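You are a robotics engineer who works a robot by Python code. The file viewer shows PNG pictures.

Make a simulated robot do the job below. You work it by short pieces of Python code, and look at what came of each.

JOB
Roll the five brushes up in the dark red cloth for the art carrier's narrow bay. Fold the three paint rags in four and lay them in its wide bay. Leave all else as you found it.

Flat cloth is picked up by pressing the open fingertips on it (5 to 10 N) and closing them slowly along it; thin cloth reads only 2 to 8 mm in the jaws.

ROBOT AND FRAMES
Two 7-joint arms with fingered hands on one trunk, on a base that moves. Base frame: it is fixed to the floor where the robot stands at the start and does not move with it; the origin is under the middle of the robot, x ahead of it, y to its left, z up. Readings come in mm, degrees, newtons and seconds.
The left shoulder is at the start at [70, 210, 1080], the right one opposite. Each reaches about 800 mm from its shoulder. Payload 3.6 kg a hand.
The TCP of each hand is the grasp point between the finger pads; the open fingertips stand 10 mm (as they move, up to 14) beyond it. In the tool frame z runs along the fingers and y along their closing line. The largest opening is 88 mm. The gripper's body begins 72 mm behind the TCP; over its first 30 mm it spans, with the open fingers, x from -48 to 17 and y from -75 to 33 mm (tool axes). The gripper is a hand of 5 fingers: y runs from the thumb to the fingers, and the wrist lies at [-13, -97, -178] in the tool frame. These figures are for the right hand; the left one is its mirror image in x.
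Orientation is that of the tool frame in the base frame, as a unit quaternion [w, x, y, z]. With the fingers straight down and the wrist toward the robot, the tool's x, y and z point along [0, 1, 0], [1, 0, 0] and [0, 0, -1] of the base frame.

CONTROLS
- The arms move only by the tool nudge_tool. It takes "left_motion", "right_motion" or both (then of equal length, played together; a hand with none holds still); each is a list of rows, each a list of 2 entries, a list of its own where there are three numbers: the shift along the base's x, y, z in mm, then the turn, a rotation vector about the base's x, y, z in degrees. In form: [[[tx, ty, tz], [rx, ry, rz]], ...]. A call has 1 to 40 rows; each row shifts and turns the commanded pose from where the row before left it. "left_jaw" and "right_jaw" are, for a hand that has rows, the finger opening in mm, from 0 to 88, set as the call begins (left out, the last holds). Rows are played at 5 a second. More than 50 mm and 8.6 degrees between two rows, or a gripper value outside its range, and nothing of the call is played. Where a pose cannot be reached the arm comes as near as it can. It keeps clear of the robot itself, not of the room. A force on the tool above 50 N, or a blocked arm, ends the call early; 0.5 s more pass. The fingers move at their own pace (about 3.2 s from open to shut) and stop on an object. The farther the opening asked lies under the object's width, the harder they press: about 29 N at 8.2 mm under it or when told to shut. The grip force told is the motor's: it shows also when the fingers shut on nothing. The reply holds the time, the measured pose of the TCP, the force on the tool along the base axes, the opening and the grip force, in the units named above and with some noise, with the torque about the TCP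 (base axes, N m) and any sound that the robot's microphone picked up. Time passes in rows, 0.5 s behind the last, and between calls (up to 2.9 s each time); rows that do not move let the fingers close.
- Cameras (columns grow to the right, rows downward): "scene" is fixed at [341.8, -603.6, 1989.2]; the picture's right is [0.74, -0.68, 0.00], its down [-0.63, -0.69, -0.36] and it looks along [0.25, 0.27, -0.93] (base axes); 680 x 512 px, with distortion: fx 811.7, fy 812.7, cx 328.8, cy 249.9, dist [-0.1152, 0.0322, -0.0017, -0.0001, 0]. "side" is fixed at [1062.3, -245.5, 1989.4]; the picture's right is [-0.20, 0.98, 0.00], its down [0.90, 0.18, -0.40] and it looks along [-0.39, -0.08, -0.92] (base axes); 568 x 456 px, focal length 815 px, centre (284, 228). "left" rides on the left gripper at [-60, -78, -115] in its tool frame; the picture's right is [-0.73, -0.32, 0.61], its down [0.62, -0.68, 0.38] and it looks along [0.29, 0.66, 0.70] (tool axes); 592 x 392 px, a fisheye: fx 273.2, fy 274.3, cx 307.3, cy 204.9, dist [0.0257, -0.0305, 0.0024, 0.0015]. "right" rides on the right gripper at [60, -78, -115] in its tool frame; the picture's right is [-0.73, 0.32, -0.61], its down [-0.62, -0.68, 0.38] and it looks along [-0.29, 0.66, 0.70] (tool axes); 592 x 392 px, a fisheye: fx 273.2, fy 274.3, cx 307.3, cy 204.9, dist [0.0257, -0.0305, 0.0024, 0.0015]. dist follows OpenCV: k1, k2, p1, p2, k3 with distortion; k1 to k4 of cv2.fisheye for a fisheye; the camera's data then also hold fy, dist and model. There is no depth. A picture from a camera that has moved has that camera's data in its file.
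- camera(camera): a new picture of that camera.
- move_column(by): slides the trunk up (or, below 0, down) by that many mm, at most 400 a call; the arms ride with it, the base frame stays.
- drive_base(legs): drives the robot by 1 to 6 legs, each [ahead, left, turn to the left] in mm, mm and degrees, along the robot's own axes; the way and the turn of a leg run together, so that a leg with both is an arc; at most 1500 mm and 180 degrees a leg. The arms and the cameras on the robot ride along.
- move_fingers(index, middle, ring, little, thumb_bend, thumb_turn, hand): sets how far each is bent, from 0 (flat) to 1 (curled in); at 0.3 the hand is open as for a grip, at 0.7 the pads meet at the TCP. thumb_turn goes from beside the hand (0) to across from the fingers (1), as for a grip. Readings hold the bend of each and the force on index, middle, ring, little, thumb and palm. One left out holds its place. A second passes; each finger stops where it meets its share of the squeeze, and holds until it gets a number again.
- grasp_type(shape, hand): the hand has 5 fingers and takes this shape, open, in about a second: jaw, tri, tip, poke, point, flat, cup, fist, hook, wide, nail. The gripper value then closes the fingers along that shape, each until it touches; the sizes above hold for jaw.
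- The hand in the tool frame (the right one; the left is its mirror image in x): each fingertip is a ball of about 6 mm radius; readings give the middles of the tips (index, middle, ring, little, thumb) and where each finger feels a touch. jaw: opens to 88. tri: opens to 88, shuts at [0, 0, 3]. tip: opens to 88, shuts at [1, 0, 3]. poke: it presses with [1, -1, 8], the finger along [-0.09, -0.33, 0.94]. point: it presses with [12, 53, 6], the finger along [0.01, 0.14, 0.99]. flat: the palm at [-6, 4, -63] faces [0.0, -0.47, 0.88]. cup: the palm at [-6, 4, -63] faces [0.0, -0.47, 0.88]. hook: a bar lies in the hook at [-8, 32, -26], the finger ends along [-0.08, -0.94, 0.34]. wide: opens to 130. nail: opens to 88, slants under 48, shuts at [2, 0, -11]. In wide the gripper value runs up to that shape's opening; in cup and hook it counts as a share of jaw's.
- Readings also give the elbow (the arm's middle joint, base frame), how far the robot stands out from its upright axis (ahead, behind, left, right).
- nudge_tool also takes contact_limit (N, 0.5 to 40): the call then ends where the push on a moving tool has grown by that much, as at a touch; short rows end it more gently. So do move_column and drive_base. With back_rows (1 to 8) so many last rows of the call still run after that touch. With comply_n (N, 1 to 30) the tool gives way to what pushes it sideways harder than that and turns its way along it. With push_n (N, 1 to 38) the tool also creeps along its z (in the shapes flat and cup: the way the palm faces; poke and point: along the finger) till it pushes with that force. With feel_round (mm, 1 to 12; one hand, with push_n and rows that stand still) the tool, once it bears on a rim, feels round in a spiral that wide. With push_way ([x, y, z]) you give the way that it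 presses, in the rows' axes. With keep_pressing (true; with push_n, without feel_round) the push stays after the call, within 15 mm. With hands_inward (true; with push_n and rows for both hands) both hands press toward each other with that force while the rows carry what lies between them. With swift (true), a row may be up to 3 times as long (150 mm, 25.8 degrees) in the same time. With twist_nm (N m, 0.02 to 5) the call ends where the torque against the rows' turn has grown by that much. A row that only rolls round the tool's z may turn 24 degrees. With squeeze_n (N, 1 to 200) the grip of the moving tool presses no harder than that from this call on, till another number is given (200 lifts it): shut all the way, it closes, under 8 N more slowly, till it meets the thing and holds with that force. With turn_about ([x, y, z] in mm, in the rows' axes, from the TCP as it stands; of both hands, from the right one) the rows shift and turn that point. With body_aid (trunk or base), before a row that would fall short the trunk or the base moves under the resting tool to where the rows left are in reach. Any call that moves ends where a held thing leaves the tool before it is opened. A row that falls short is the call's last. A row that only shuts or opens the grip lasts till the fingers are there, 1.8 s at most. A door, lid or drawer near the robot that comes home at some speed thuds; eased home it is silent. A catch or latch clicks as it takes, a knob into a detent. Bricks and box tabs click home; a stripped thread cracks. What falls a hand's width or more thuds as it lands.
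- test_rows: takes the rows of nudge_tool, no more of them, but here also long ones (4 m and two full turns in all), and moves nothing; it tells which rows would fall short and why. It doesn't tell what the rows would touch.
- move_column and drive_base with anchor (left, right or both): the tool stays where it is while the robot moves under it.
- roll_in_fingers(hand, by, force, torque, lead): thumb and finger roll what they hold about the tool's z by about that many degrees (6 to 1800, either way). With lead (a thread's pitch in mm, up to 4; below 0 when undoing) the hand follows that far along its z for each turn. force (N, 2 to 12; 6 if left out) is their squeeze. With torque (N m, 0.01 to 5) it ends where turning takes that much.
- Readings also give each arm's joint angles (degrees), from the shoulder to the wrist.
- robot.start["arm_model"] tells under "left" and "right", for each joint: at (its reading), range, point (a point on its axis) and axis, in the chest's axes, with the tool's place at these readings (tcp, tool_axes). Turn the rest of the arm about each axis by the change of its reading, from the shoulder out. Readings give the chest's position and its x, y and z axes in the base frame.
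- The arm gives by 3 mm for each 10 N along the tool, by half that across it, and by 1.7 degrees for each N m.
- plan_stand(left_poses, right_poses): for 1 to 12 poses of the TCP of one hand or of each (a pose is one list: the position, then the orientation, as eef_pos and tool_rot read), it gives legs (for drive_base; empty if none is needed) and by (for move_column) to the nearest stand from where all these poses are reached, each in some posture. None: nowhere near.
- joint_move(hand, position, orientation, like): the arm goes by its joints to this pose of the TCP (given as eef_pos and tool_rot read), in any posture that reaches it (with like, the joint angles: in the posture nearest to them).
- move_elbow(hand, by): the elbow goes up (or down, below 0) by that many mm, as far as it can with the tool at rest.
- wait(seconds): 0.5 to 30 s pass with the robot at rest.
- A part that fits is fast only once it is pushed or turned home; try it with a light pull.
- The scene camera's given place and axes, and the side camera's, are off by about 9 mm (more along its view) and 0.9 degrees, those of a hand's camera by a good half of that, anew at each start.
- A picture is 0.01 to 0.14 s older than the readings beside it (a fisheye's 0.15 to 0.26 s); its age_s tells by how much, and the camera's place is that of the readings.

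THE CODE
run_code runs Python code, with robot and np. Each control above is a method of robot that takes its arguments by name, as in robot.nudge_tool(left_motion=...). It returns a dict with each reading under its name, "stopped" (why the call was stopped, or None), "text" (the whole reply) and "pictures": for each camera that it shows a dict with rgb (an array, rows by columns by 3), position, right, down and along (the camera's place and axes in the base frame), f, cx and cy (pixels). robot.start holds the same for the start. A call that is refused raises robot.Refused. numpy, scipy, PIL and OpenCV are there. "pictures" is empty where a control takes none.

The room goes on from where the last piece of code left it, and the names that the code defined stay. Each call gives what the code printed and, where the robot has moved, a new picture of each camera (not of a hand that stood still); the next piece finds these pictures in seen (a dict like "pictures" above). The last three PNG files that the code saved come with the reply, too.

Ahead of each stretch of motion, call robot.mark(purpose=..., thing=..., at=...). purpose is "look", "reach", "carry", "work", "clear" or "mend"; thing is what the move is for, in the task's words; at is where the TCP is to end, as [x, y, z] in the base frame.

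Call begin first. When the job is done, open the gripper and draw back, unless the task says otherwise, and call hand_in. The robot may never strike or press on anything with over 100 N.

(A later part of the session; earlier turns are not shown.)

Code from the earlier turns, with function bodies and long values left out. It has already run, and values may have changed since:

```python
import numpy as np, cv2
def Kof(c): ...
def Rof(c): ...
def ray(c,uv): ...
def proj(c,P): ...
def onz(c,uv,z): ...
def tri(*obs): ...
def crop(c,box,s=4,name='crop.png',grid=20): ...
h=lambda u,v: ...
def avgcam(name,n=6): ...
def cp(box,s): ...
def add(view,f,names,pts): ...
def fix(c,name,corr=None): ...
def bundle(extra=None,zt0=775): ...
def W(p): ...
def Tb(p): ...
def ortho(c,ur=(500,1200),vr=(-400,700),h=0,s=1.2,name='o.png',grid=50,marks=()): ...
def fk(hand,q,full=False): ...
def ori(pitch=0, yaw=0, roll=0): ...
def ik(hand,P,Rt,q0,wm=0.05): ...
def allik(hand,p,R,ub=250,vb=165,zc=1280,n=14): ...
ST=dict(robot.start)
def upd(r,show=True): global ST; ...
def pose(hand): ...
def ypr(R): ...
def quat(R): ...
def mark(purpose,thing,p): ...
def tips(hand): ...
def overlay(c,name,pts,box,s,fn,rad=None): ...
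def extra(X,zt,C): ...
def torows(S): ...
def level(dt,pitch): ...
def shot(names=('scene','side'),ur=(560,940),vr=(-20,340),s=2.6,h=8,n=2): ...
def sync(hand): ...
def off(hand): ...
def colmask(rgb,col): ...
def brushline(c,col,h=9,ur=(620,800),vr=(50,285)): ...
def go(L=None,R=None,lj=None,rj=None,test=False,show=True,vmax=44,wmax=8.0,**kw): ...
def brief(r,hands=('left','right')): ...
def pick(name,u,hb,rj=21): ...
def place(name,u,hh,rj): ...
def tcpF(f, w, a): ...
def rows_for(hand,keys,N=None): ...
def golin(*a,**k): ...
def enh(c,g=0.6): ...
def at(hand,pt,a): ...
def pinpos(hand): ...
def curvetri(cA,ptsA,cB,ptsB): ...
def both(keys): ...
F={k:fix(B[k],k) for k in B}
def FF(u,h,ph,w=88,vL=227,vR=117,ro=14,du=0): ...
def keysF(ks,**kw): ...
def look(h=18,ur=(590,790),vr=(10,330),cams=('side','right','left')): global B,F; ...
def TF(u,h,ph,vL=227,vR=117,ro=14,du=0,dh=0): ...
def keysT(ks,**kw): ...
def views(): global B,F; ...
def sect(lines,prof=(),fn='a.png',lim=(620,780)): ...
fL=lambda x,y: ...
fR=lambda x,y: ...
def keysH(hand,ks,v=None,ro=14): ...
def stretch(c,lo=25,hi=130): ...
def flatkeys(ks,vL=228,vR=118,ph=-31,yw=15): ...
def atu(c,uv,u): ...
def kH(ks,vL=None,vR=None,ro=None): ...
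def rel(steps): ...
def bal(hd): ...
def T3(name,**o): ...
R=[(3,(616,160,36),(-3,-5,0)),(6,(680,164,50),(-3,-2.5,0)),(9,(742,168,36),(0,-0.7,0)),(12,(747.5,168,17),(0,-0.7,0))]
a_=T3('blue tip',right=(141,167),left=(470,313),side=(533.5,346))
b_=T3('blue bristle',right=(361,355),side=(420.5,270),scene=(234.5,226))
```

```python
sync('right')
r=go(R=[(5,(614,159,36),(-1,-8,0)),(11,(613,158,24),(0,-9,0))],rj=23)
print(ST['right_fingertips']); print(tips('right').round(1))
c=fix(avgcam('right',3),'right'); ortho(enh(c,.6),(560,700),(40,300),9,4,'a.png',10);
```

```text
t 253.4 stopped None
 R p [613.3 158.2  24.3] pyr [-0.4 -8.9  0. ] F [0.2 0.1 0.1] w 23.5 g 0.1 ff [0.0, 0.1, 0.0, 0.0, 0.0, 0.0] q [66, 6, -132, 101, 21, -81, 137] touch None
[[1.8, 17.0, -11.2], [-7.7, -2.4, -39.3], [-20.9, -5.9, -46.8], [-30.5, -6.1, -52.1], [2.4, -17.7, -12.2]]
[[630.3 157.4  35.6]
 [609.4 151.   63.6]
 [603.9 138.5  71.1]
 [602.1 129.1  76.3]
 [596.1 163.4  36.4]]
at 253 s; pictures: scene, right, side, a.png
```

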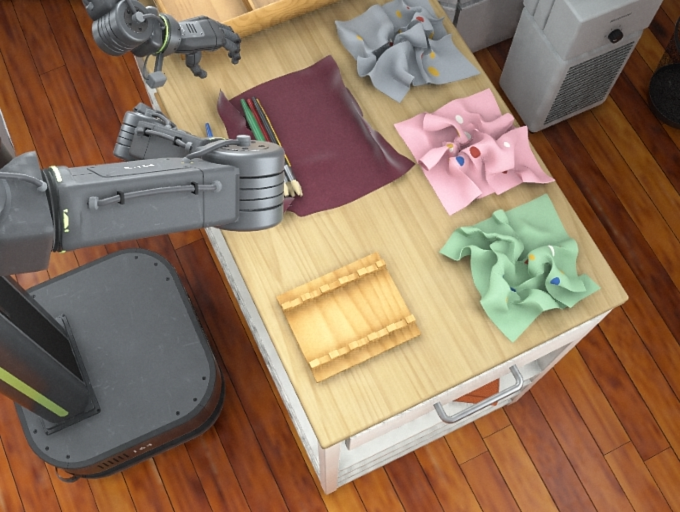

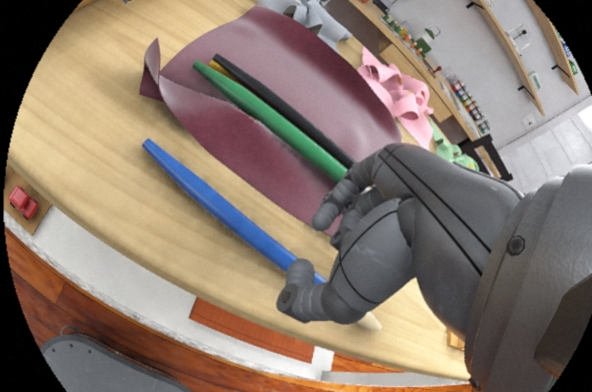

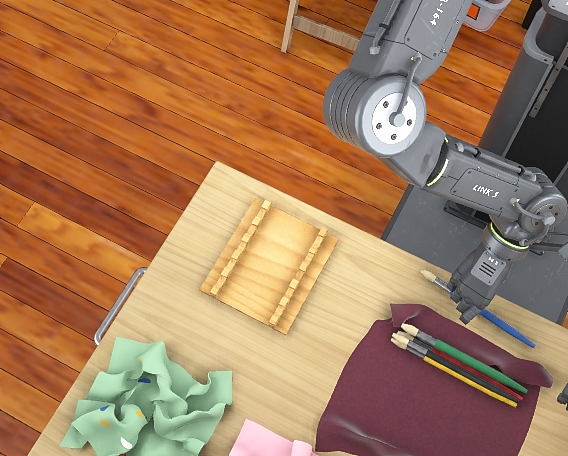

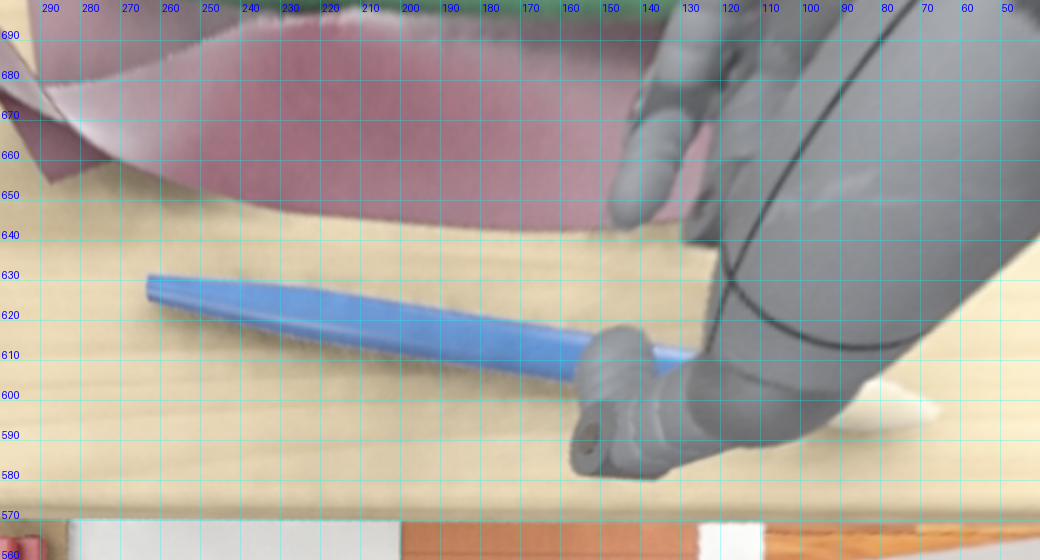

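```python
r=go(R=[(4,(611,158,3),(0,-9,0))])
r=upd(robot.nudge_tool(right_motion=rel([(0,0,-1)]*2+[(0,0,0)]*4),push_n=3)); print(tips('right').round(1))
r=upd(robot.nudge_tool(right_motion=rel([(0,0,0)]*7),push_n=3,right_jaw=0,squeeze_n=5)); print(tips('right').round(1))
```

```text
t 255.0 stopped None
 R p [611.1 157.8   3.2] pyr [-0.3 -8.9 -0. ] F [0.4 0.1 0. ] w 23.5 g 0.1 ff [0.0, 0.0, 0.0, 0.0, 0.1, 0.0] q [60, 8, -129, 97, 17, -81, 133] touch None
t 256.7 stopped None
 L p [679.  315.2  81.1] pyr [-9.8  0.3 -0. ] F [0.5 0.3 0.3] w 43.7 g 0.1 ff [0.0, 0.0, 0.0, 0.0, 0.1, 0.1] q [65, 44, -121, 116, -4, -70, 114] touch None
 R p [611.2 157.9  -0.8] pyr [-0.5 -8.9  0.1] F [0.1 0.4 4.6] w 23.5 g 0.0 ff [3.6, 0.0, 0.0, 0.1, 1.8, 0.1] q [60, 8, -129, 96, 16, -80, 133] touch [[5.3, 13.2, -4.0], None, None, None, [0.3, -16.5, -4.7]]
[[628.2 157.   10.5]
 [607.3 150.6  38.5]
 [601.7 138.1  45.9]
 [600.  128.7  51.2]
 [593.3 163.2   9.9]]
t 259.5 stopped None
 L p [679.2 315.2  81. ] pyr [-9.8  0.3 -0. ] F [0.3 0.2 0.1] w 43.7 g 0.1 ff [0.0, 0.0, 0.0, 0.0, 0.1, 0.0] q [65, 44, -121, 116, -4, -70, 114] touch None
 R p [611.2 157.4  -1.3] pyr [-0.4 -8.9  0. ] F [ 0.3 -0.3  2.6] w 8.6 g 5.8 ff [4.7, 0.1, 0.1, 0.0, 5.1, 0.0] q [60, 8, -129, 96, 16, -80, 133] touch [[3.1, 5.0, -10.2], None, None, None, [2.2, -8.0, -9.8]]
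[[619.4 159.1   9.1]
 [607.4 150.5  46.8]
 [602.3 138.2  52.8]
 [600.6 127.8  56. ]
 [599.5 161.   10.2]]
at 260 s; pictures: scene, right, side
```

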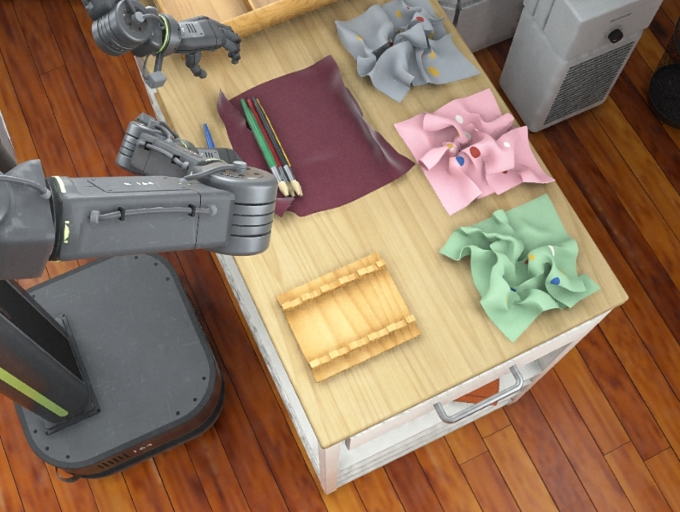

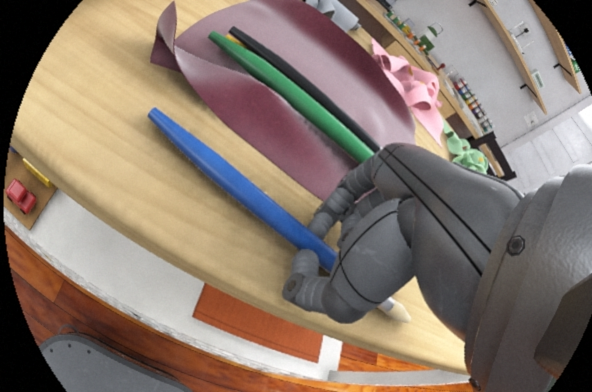

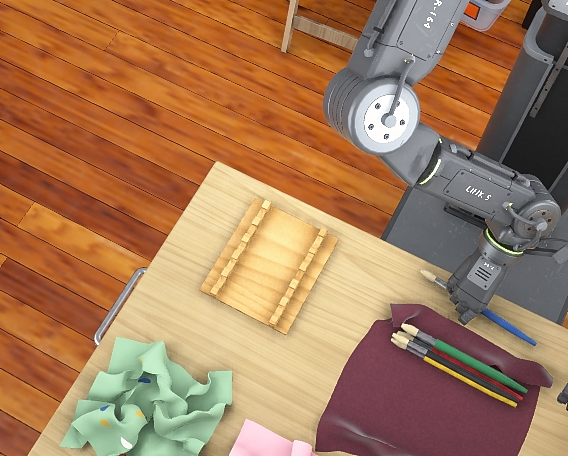

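```python
sync('right')
r=golin(R=[(4,(611,158,29),(-1,-9,0))])
print(ST['right_fingertips'])
views()
```

```text
t 260.8 stopped None
 R p [610.4 158.4  28.7] pyr [-0.5 -8.9  0.1] F [ 0.8  0.1 -1.5] w 7.9 g 5.2 ff [3.5, 0.0, 0.1, 0.1, 3.6, 0.0] q [69, 4, -135, 102, 24, -81, 140] touch [[2.7, 3.6, -12.7], None, None, None, [2.5, -7.6, -11.5]]
[[3.0, 8.0, -10.3], [-7.4, -2.3, -48.1], [-20.3, -5.4, -54.1], [-30.8, -5.4, -57.3], [1.8, -12.0, -11.6]]
at 261 s; pictures: scene, right, side, a.png, b.png, c.png
```

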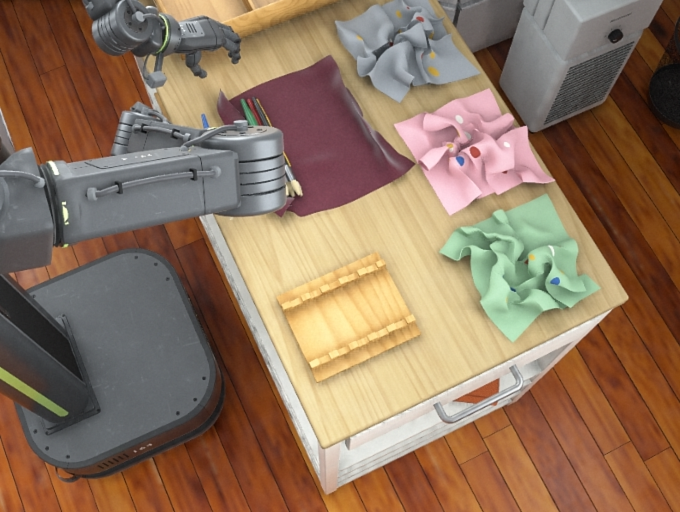

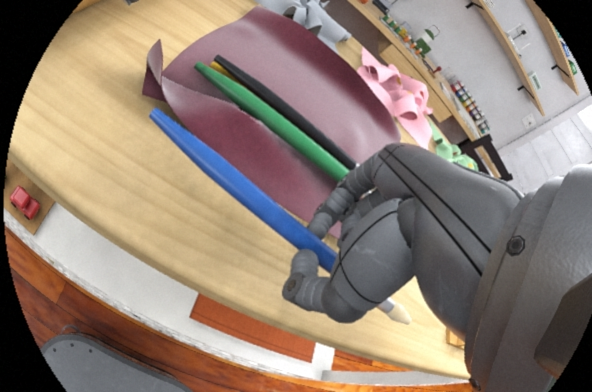

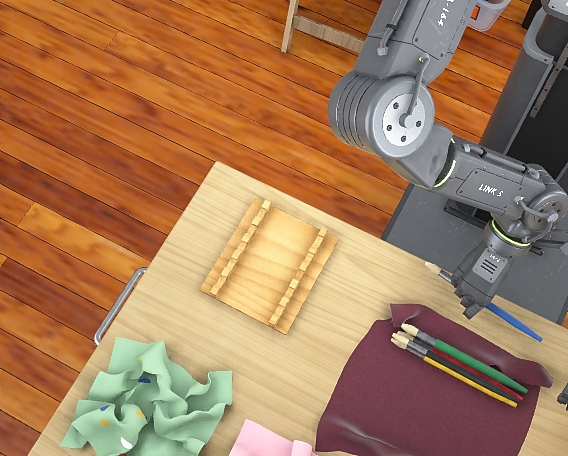

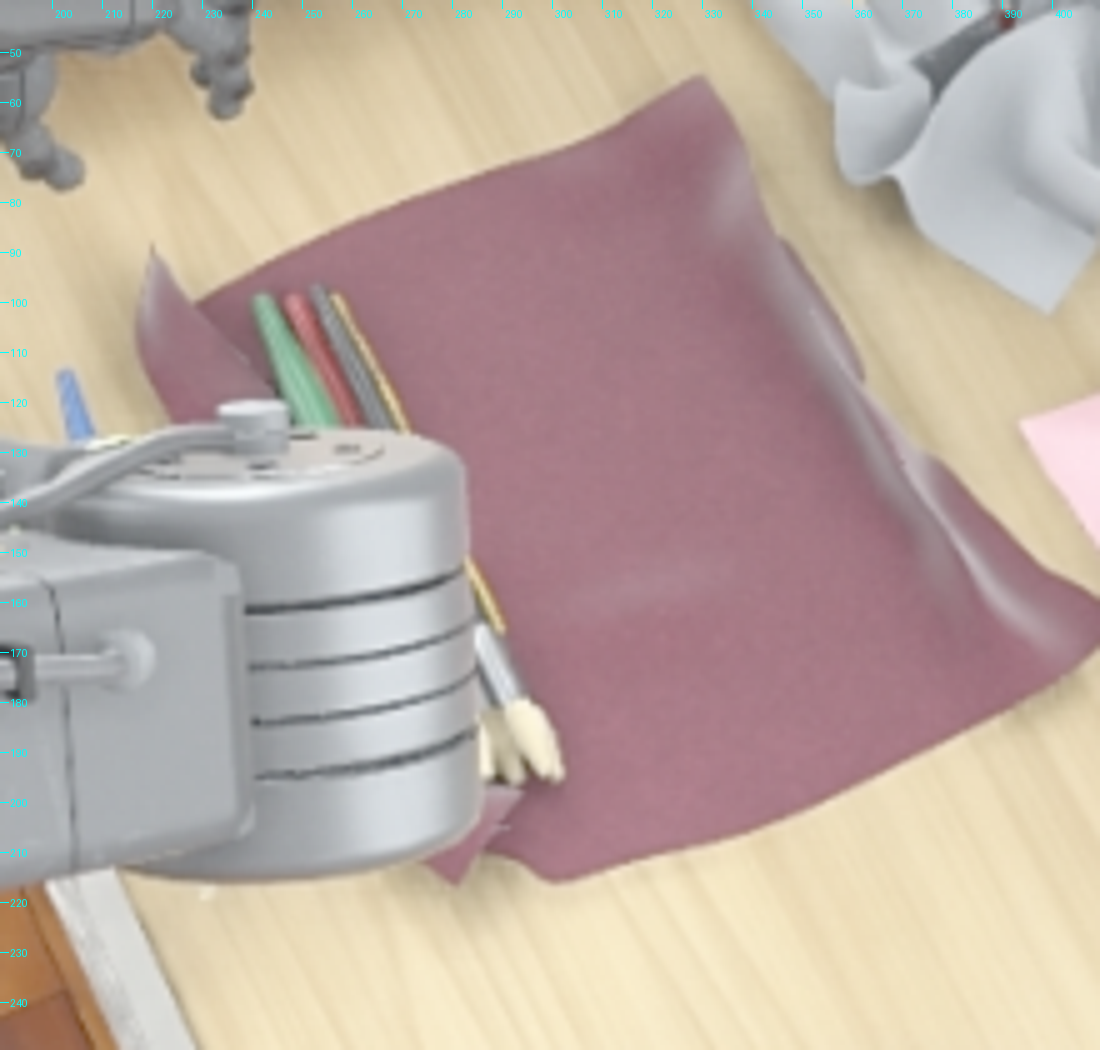

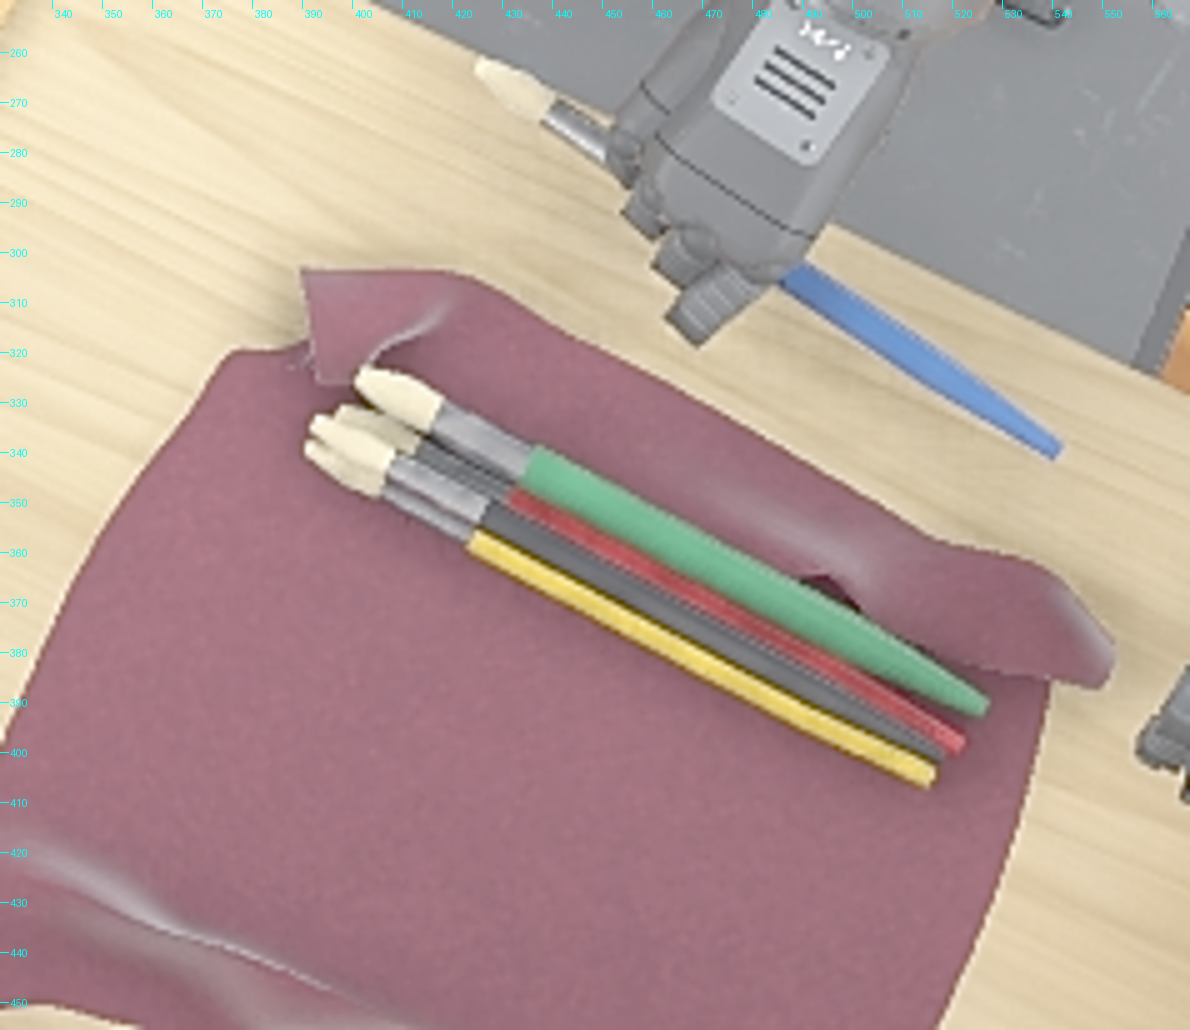

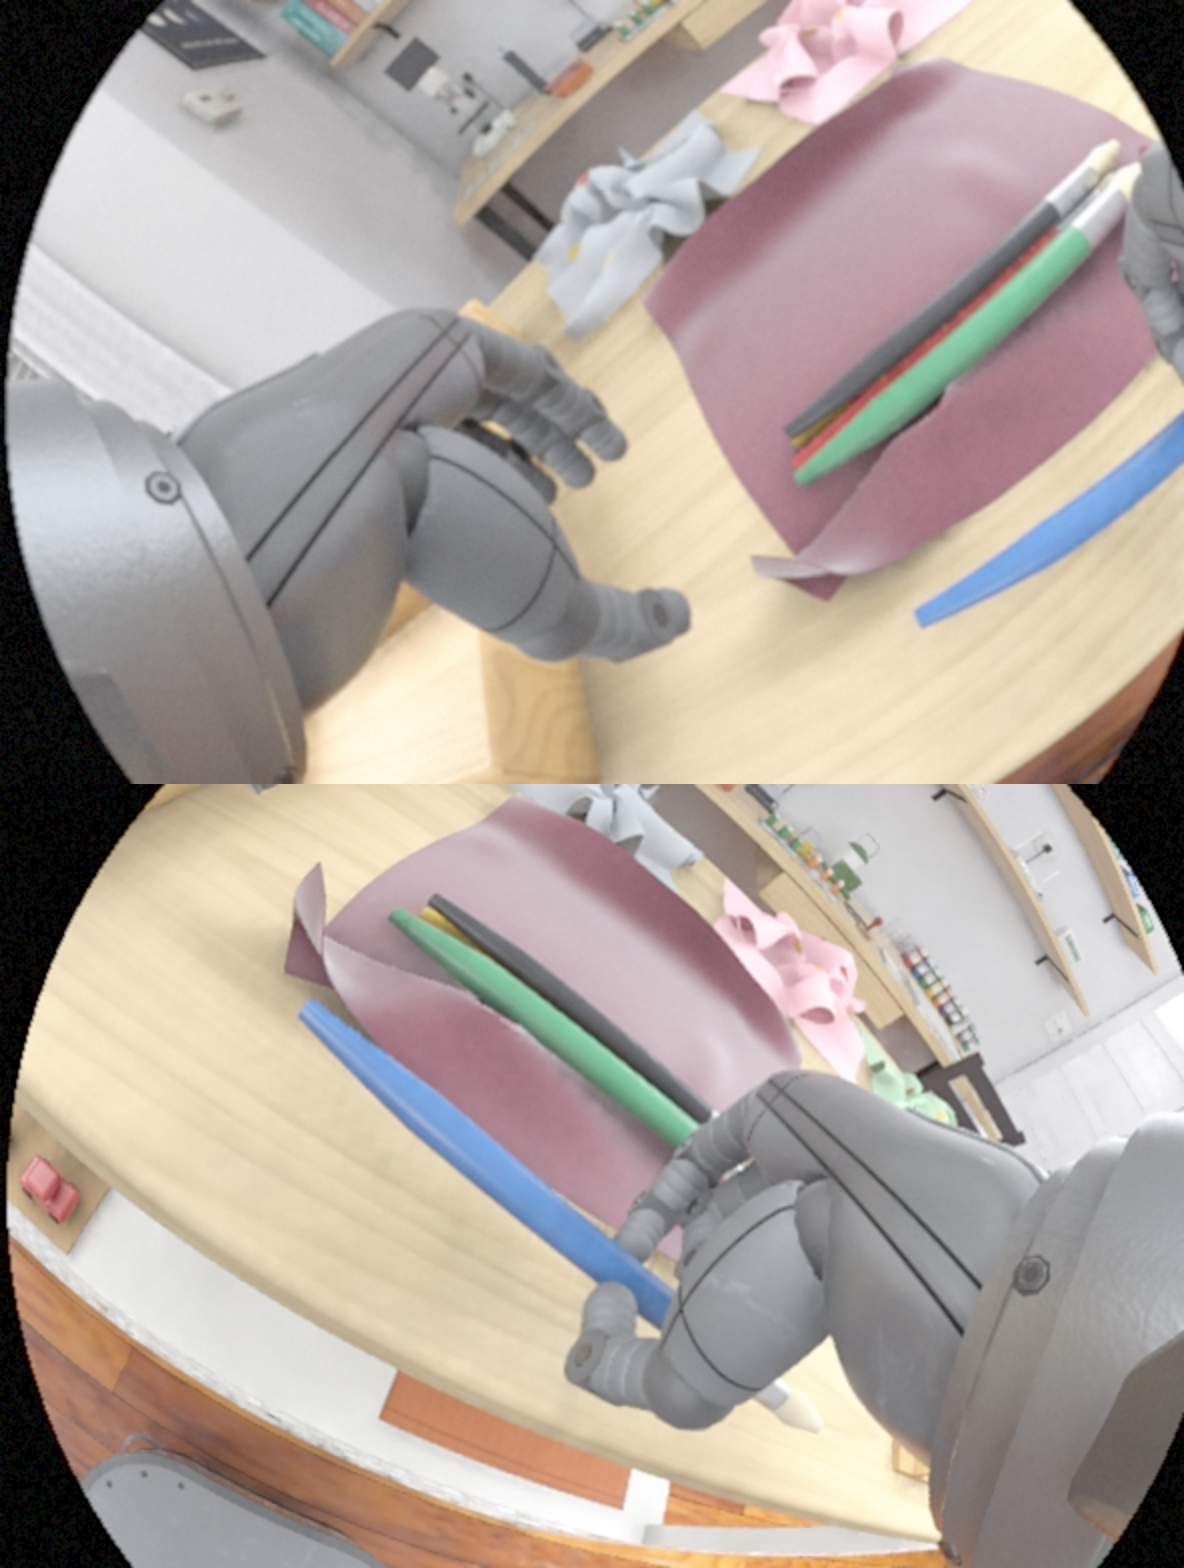

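```python
R=[(3,(640,160,35),(0,-7.5,0)),(7,(725,165,33),(6,-2.5,0)),(9,(746,167,21),(9,-1,0)),(12,(747,167,4),(10,-1,0))]
mark('mend','blue brush back onto the dark red cloth',R[-1][1])
r=go(R=R)
print(tips('right').round(1))
views()
```

```text
t 263.6 stopped None
 R p [746.8 167.1   3.8] pyr [10.3 -1.  -0.1] F [ 0.9  0.8 -0.4] w 7.2 g 5.1 ff [4.1, 0.0, 0.1, 0.0, 4.4, 0.0] q [63, 8, -115, 70, 37, -53, 94] touch [[2.9, 3.7, -11.5], None, None, None, [2.1, -7.6, -10.7]]
[[756.3 170.6  12.1]
 [753.  159.7  51.6]
 [750.8 146.8  58. ]
 [751.1 136.3  61.2]
 [737.1 169.1  17.3]]
at 264 s; pictures: scene, right, side, a.png, b.png, c.png
```

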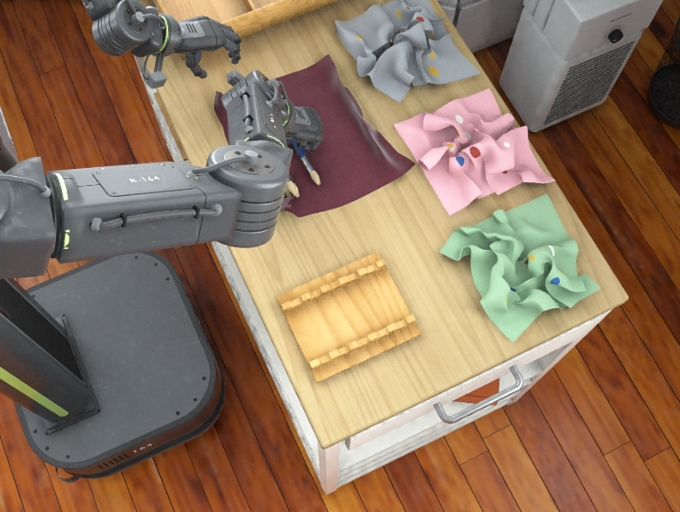

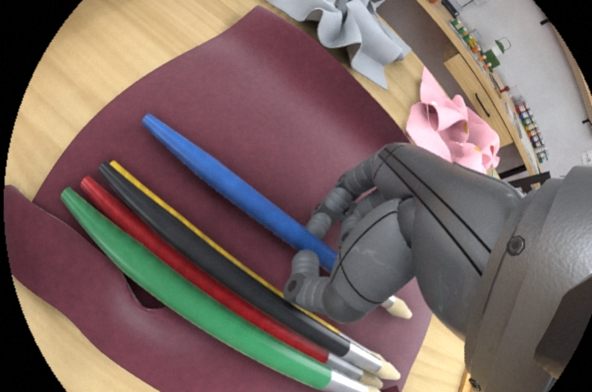

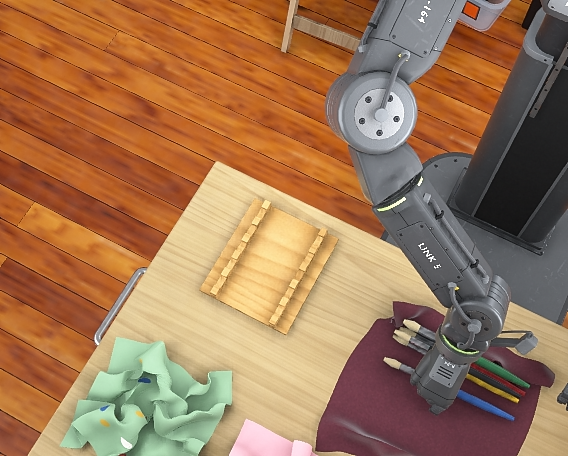

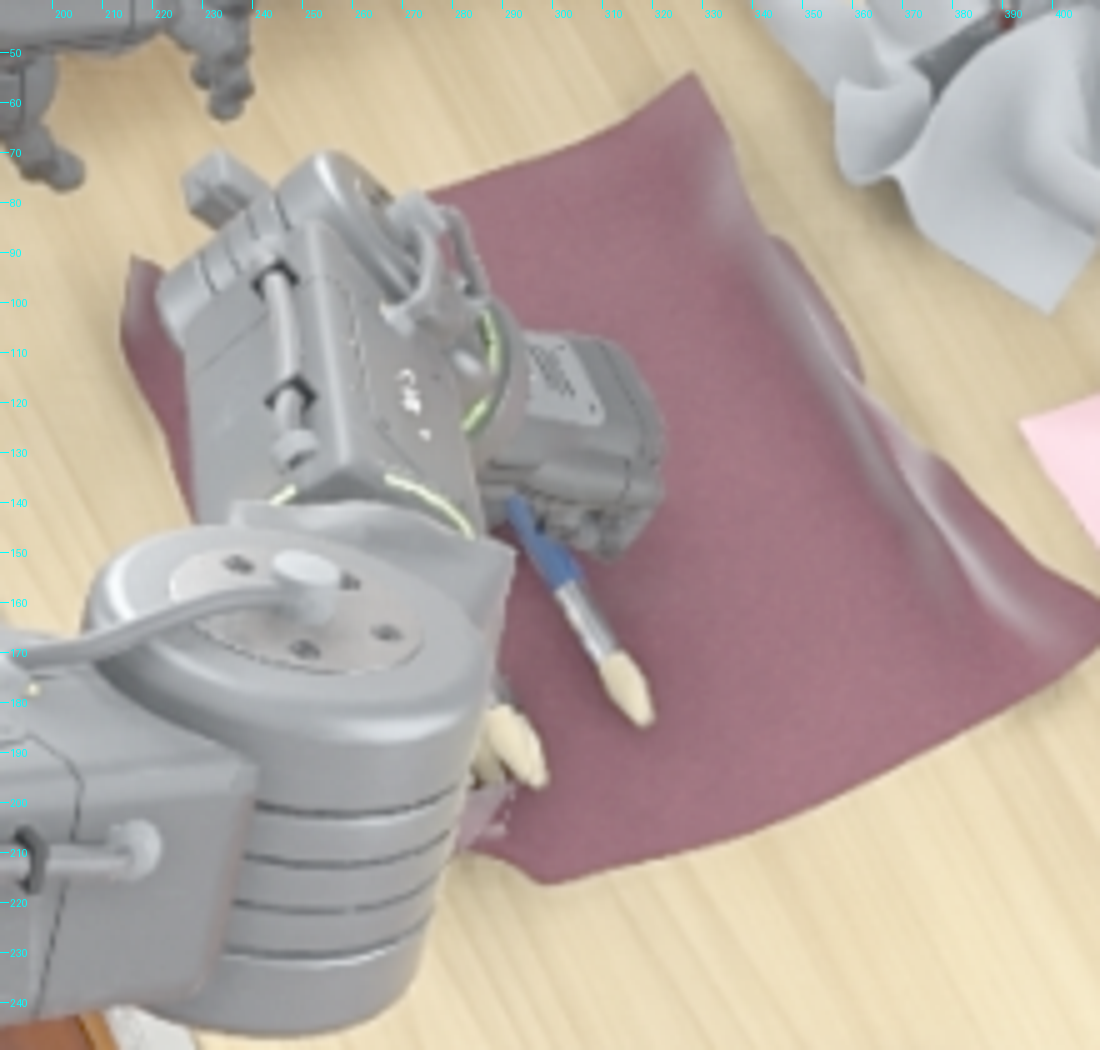

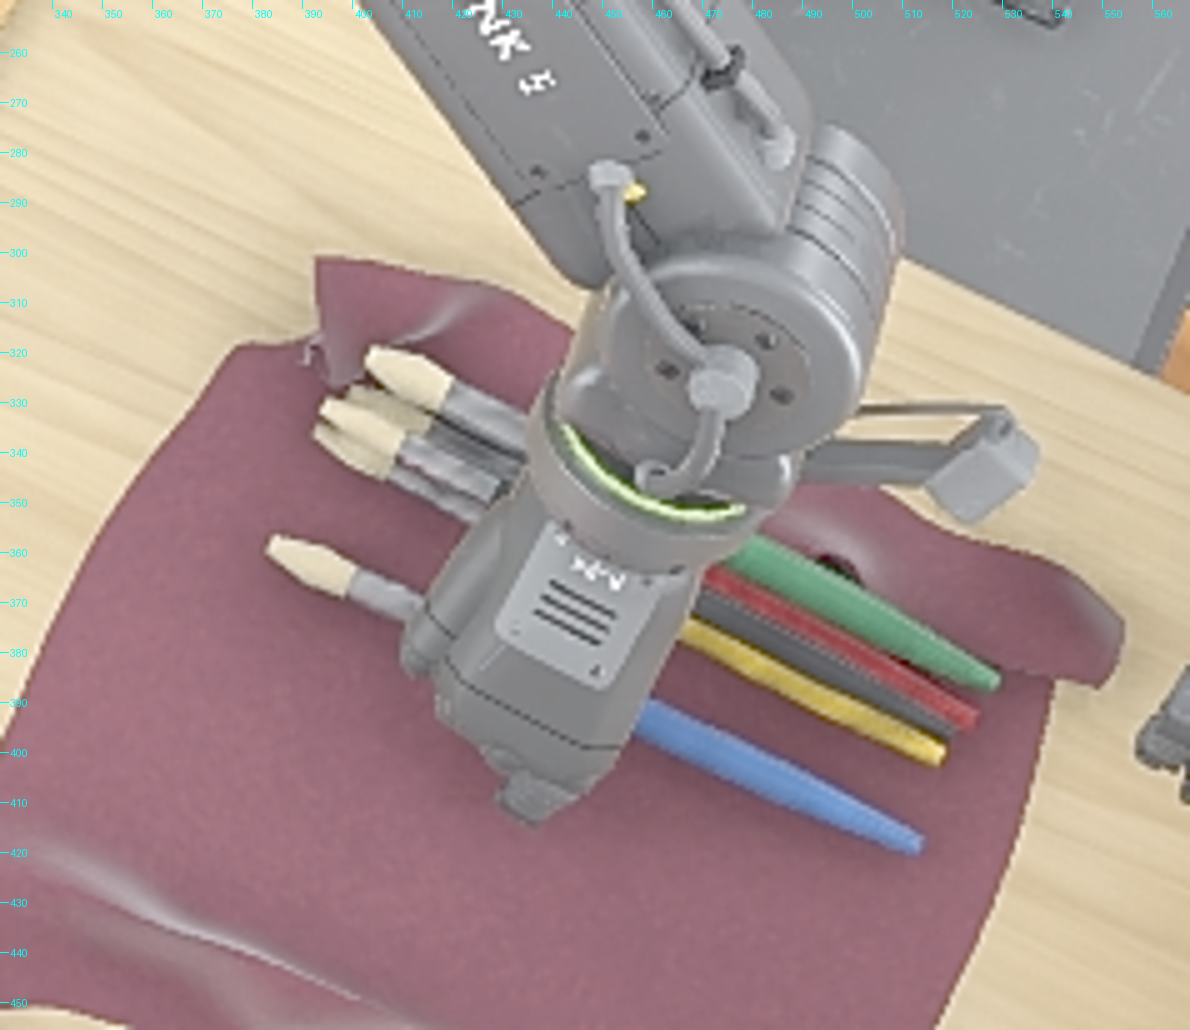

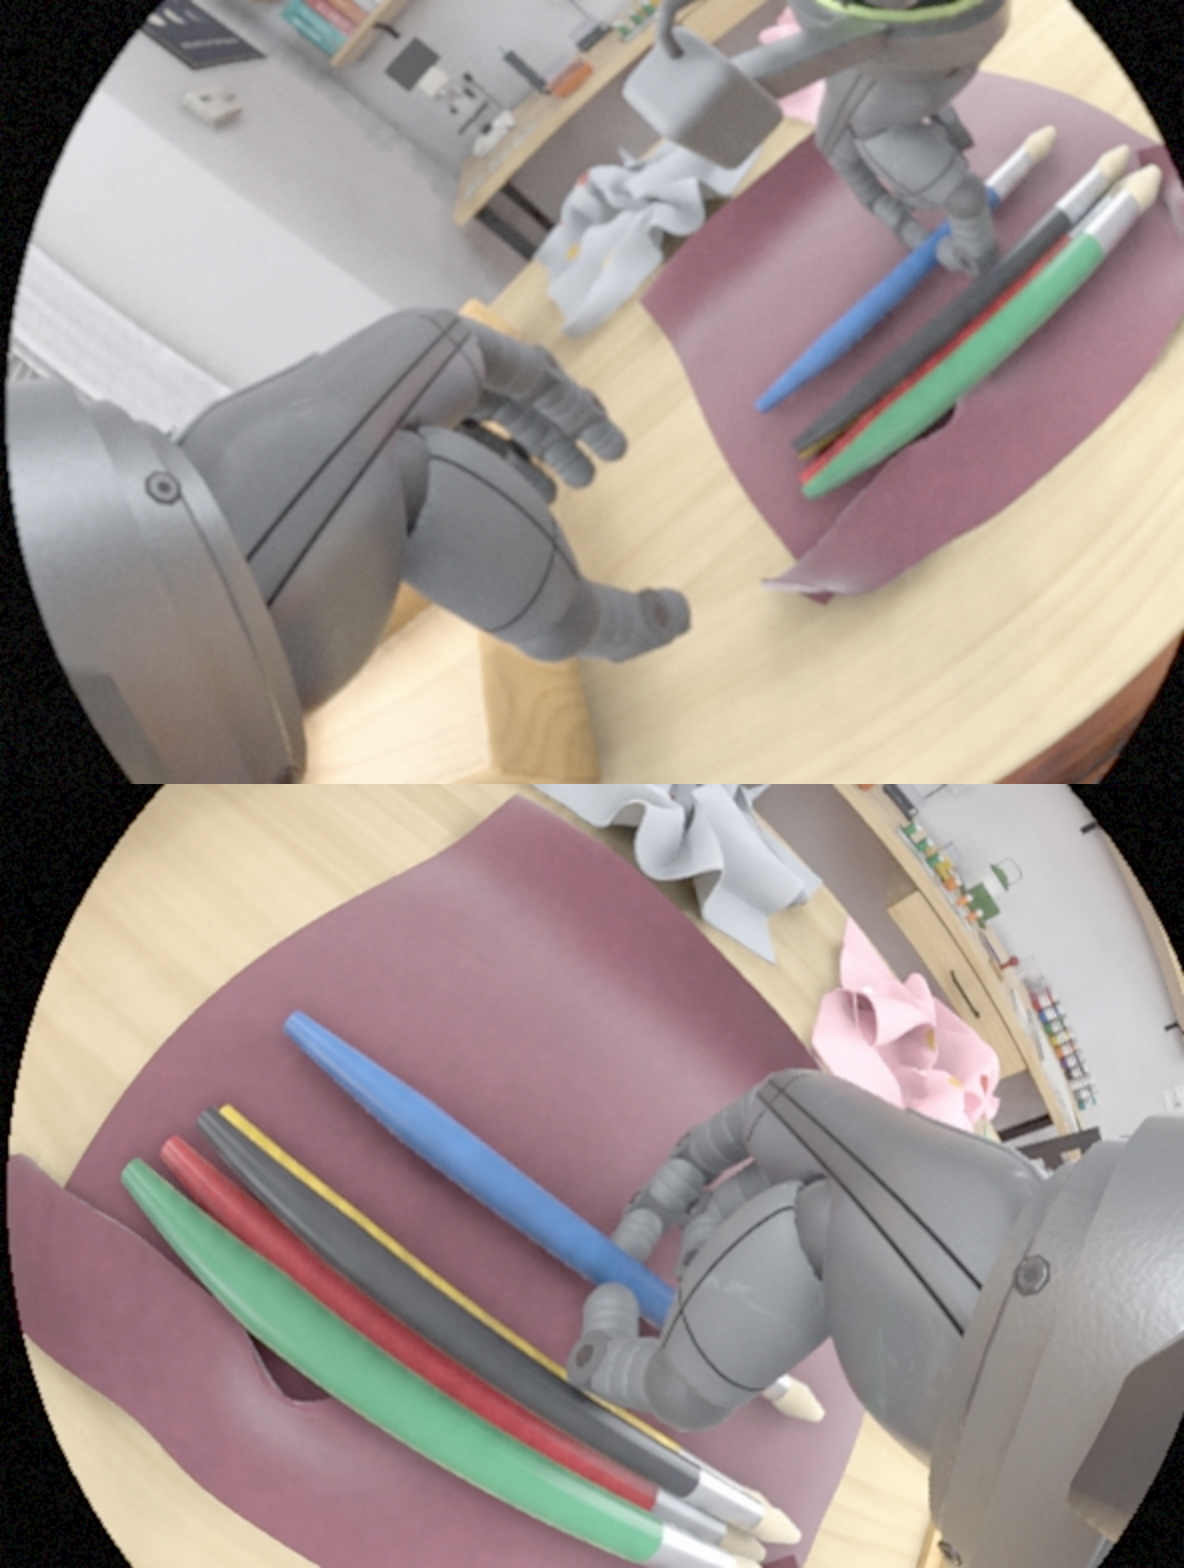

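```python
mark('clear','blue brush',(735,140,60))
r=golin(R=[(2,(751,167,4),(10,-1,0)),(3,(751,167,5),(10,-1,0))],rj=17)
r=go(R=[(2,(753,166,24),(8,-1,0)),(7,(700,112,58),(-4,0,10))],L=[(7,(690,228,66),(-4,0,-12))],test=True)
```

```text
t 264.7 stopped None
 R p [750.9 166.6   4.3] pyr [10.3 -1.  -0.1] F [ 0.8  0.2 -1.1] w 17.5 g 0.0 ff [0.0, 0.0, 0.1, 0.1, 0.4, 0.0] q [63, 8, -114, 69, 38, -53, 93] touch [None, None, None, None, [-1.6, -40.5, -11.6]]
7 every row is in reach
left fingertips at the last pose, as now bent (base frame): [[751.0, -1.0, 863.0], [755.0, 12.0, 861.0], [760.0, 25.0, 861.0], [765.0, 39.0, 869.0], [698.0, 20.0, 859.0]]
right fingertips at the last pose, as now bent (base frame): [[714.0, -104.0, 865.0], [692.0, -114.0, 899.0], [685.0, -127.0, 902.0], [681.0, -137.0, 904.0], [684.0, -97.0, 865.0]]
at 265 s; pictures: scene, right, side
```

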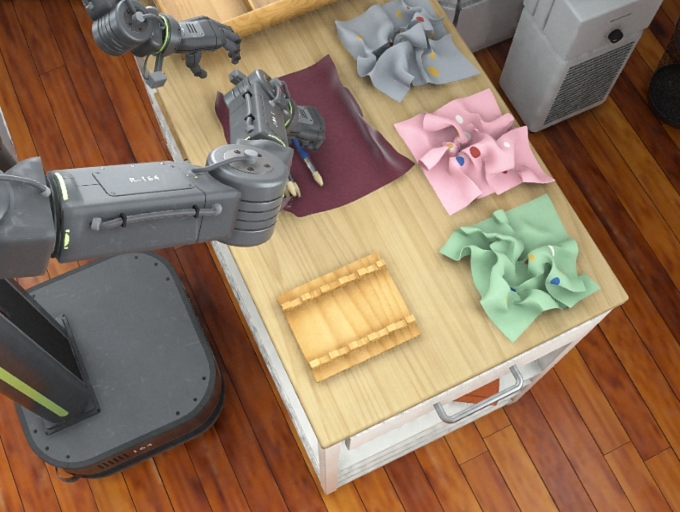

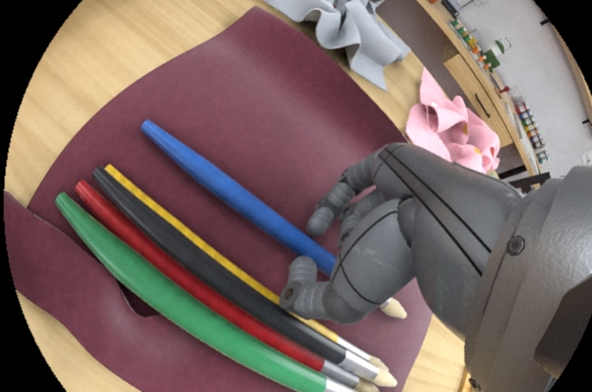

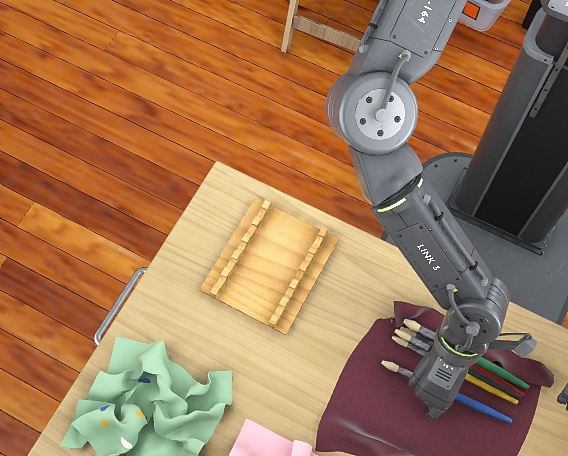

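```python
R=[(2,(753,166,24),(8,-1,0)),(8,(675,108,58),(-20,0,14))]; L=[(8,(675,222,58),(-20,0,-14))]
mark('reach','near hem of the dark red cloth',L[-1][1])
r=go(L,R,test=True)
if 'every row' in r['text']:
    r=go(L,R,lj=38)
    r=upd(robot.grasp_type(shape='jaw',hand='right'))
    views()
    ortho(enh(F['right'],.6),(600,780),(20,330),8,3.5,'a.png',25);ortho(enh(F['side'],.6),(600,780),(20,330),8,3.5,'b.png',25);
```

```text
8 every row is in reach
left fingertips at the last pose, as now bent (base frame): [[733.0, -2.0, 864.0], [739.0, 10.0, 860.0], [744.0, 24.0, 860.0], [747.0, 39.0, 868.0], [684.0, 18.0, 843.0]]
right fingertips at the last pose, as now bent (base frame): [[686.0, -100.0, 869.0], [655.0, -110.0, 895.0], [647.0, -123.0, 896.0], [644.0, -133.0, 898.0], [657.0, -93.0, 860.0]]
t 266.9 stopped None
 L p [674.3 221.5  59.5] pyr [-19.6   0.5 -14.2] F [0.4 1.  0.5] w 36.0 g 0.0 ff [0.0, 0.0, 0.1, 0.0, 0.0, 0.1] q [54, 33, -118, 107, -24, -70, 129] touch None
 R p [674.9 107.9  58.2] pyr [-19.7  -0.   13.9] F [-0.8  0.5  0.1] w 17.8 g 0.0 ff [0.0, 0.0, 0.0, 0.0, 0.1, 0.1] q [54, 33, -118, 107, -24, -70, 128] touch None
t 267.9 stopped None
 L p [674.3 221.5  59.6] pyr [-19.7   0.4 -14.1] F [0.6 0.9 0.5] w 36.0 g 0.1 ff [0.0, 0.0, 0.0, 0.0, 0.1, 0.0] q [54, 33, -118, 107, -24, -70, 129] touch None
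 R p [674.6 107.4  58.6] pyr [-19.7   0.1  13.9] F [-0.6  0.2  0. ] w 79.9 g 0.1 ff [0.1, 0.0, 0.1, 0.0, 0.1, 0.0] q [54, 33, -118, 107, -24, -70, 128] touch None
at 269 s; pictures: scene, right, left, side, c.png, a.png, b.png
```

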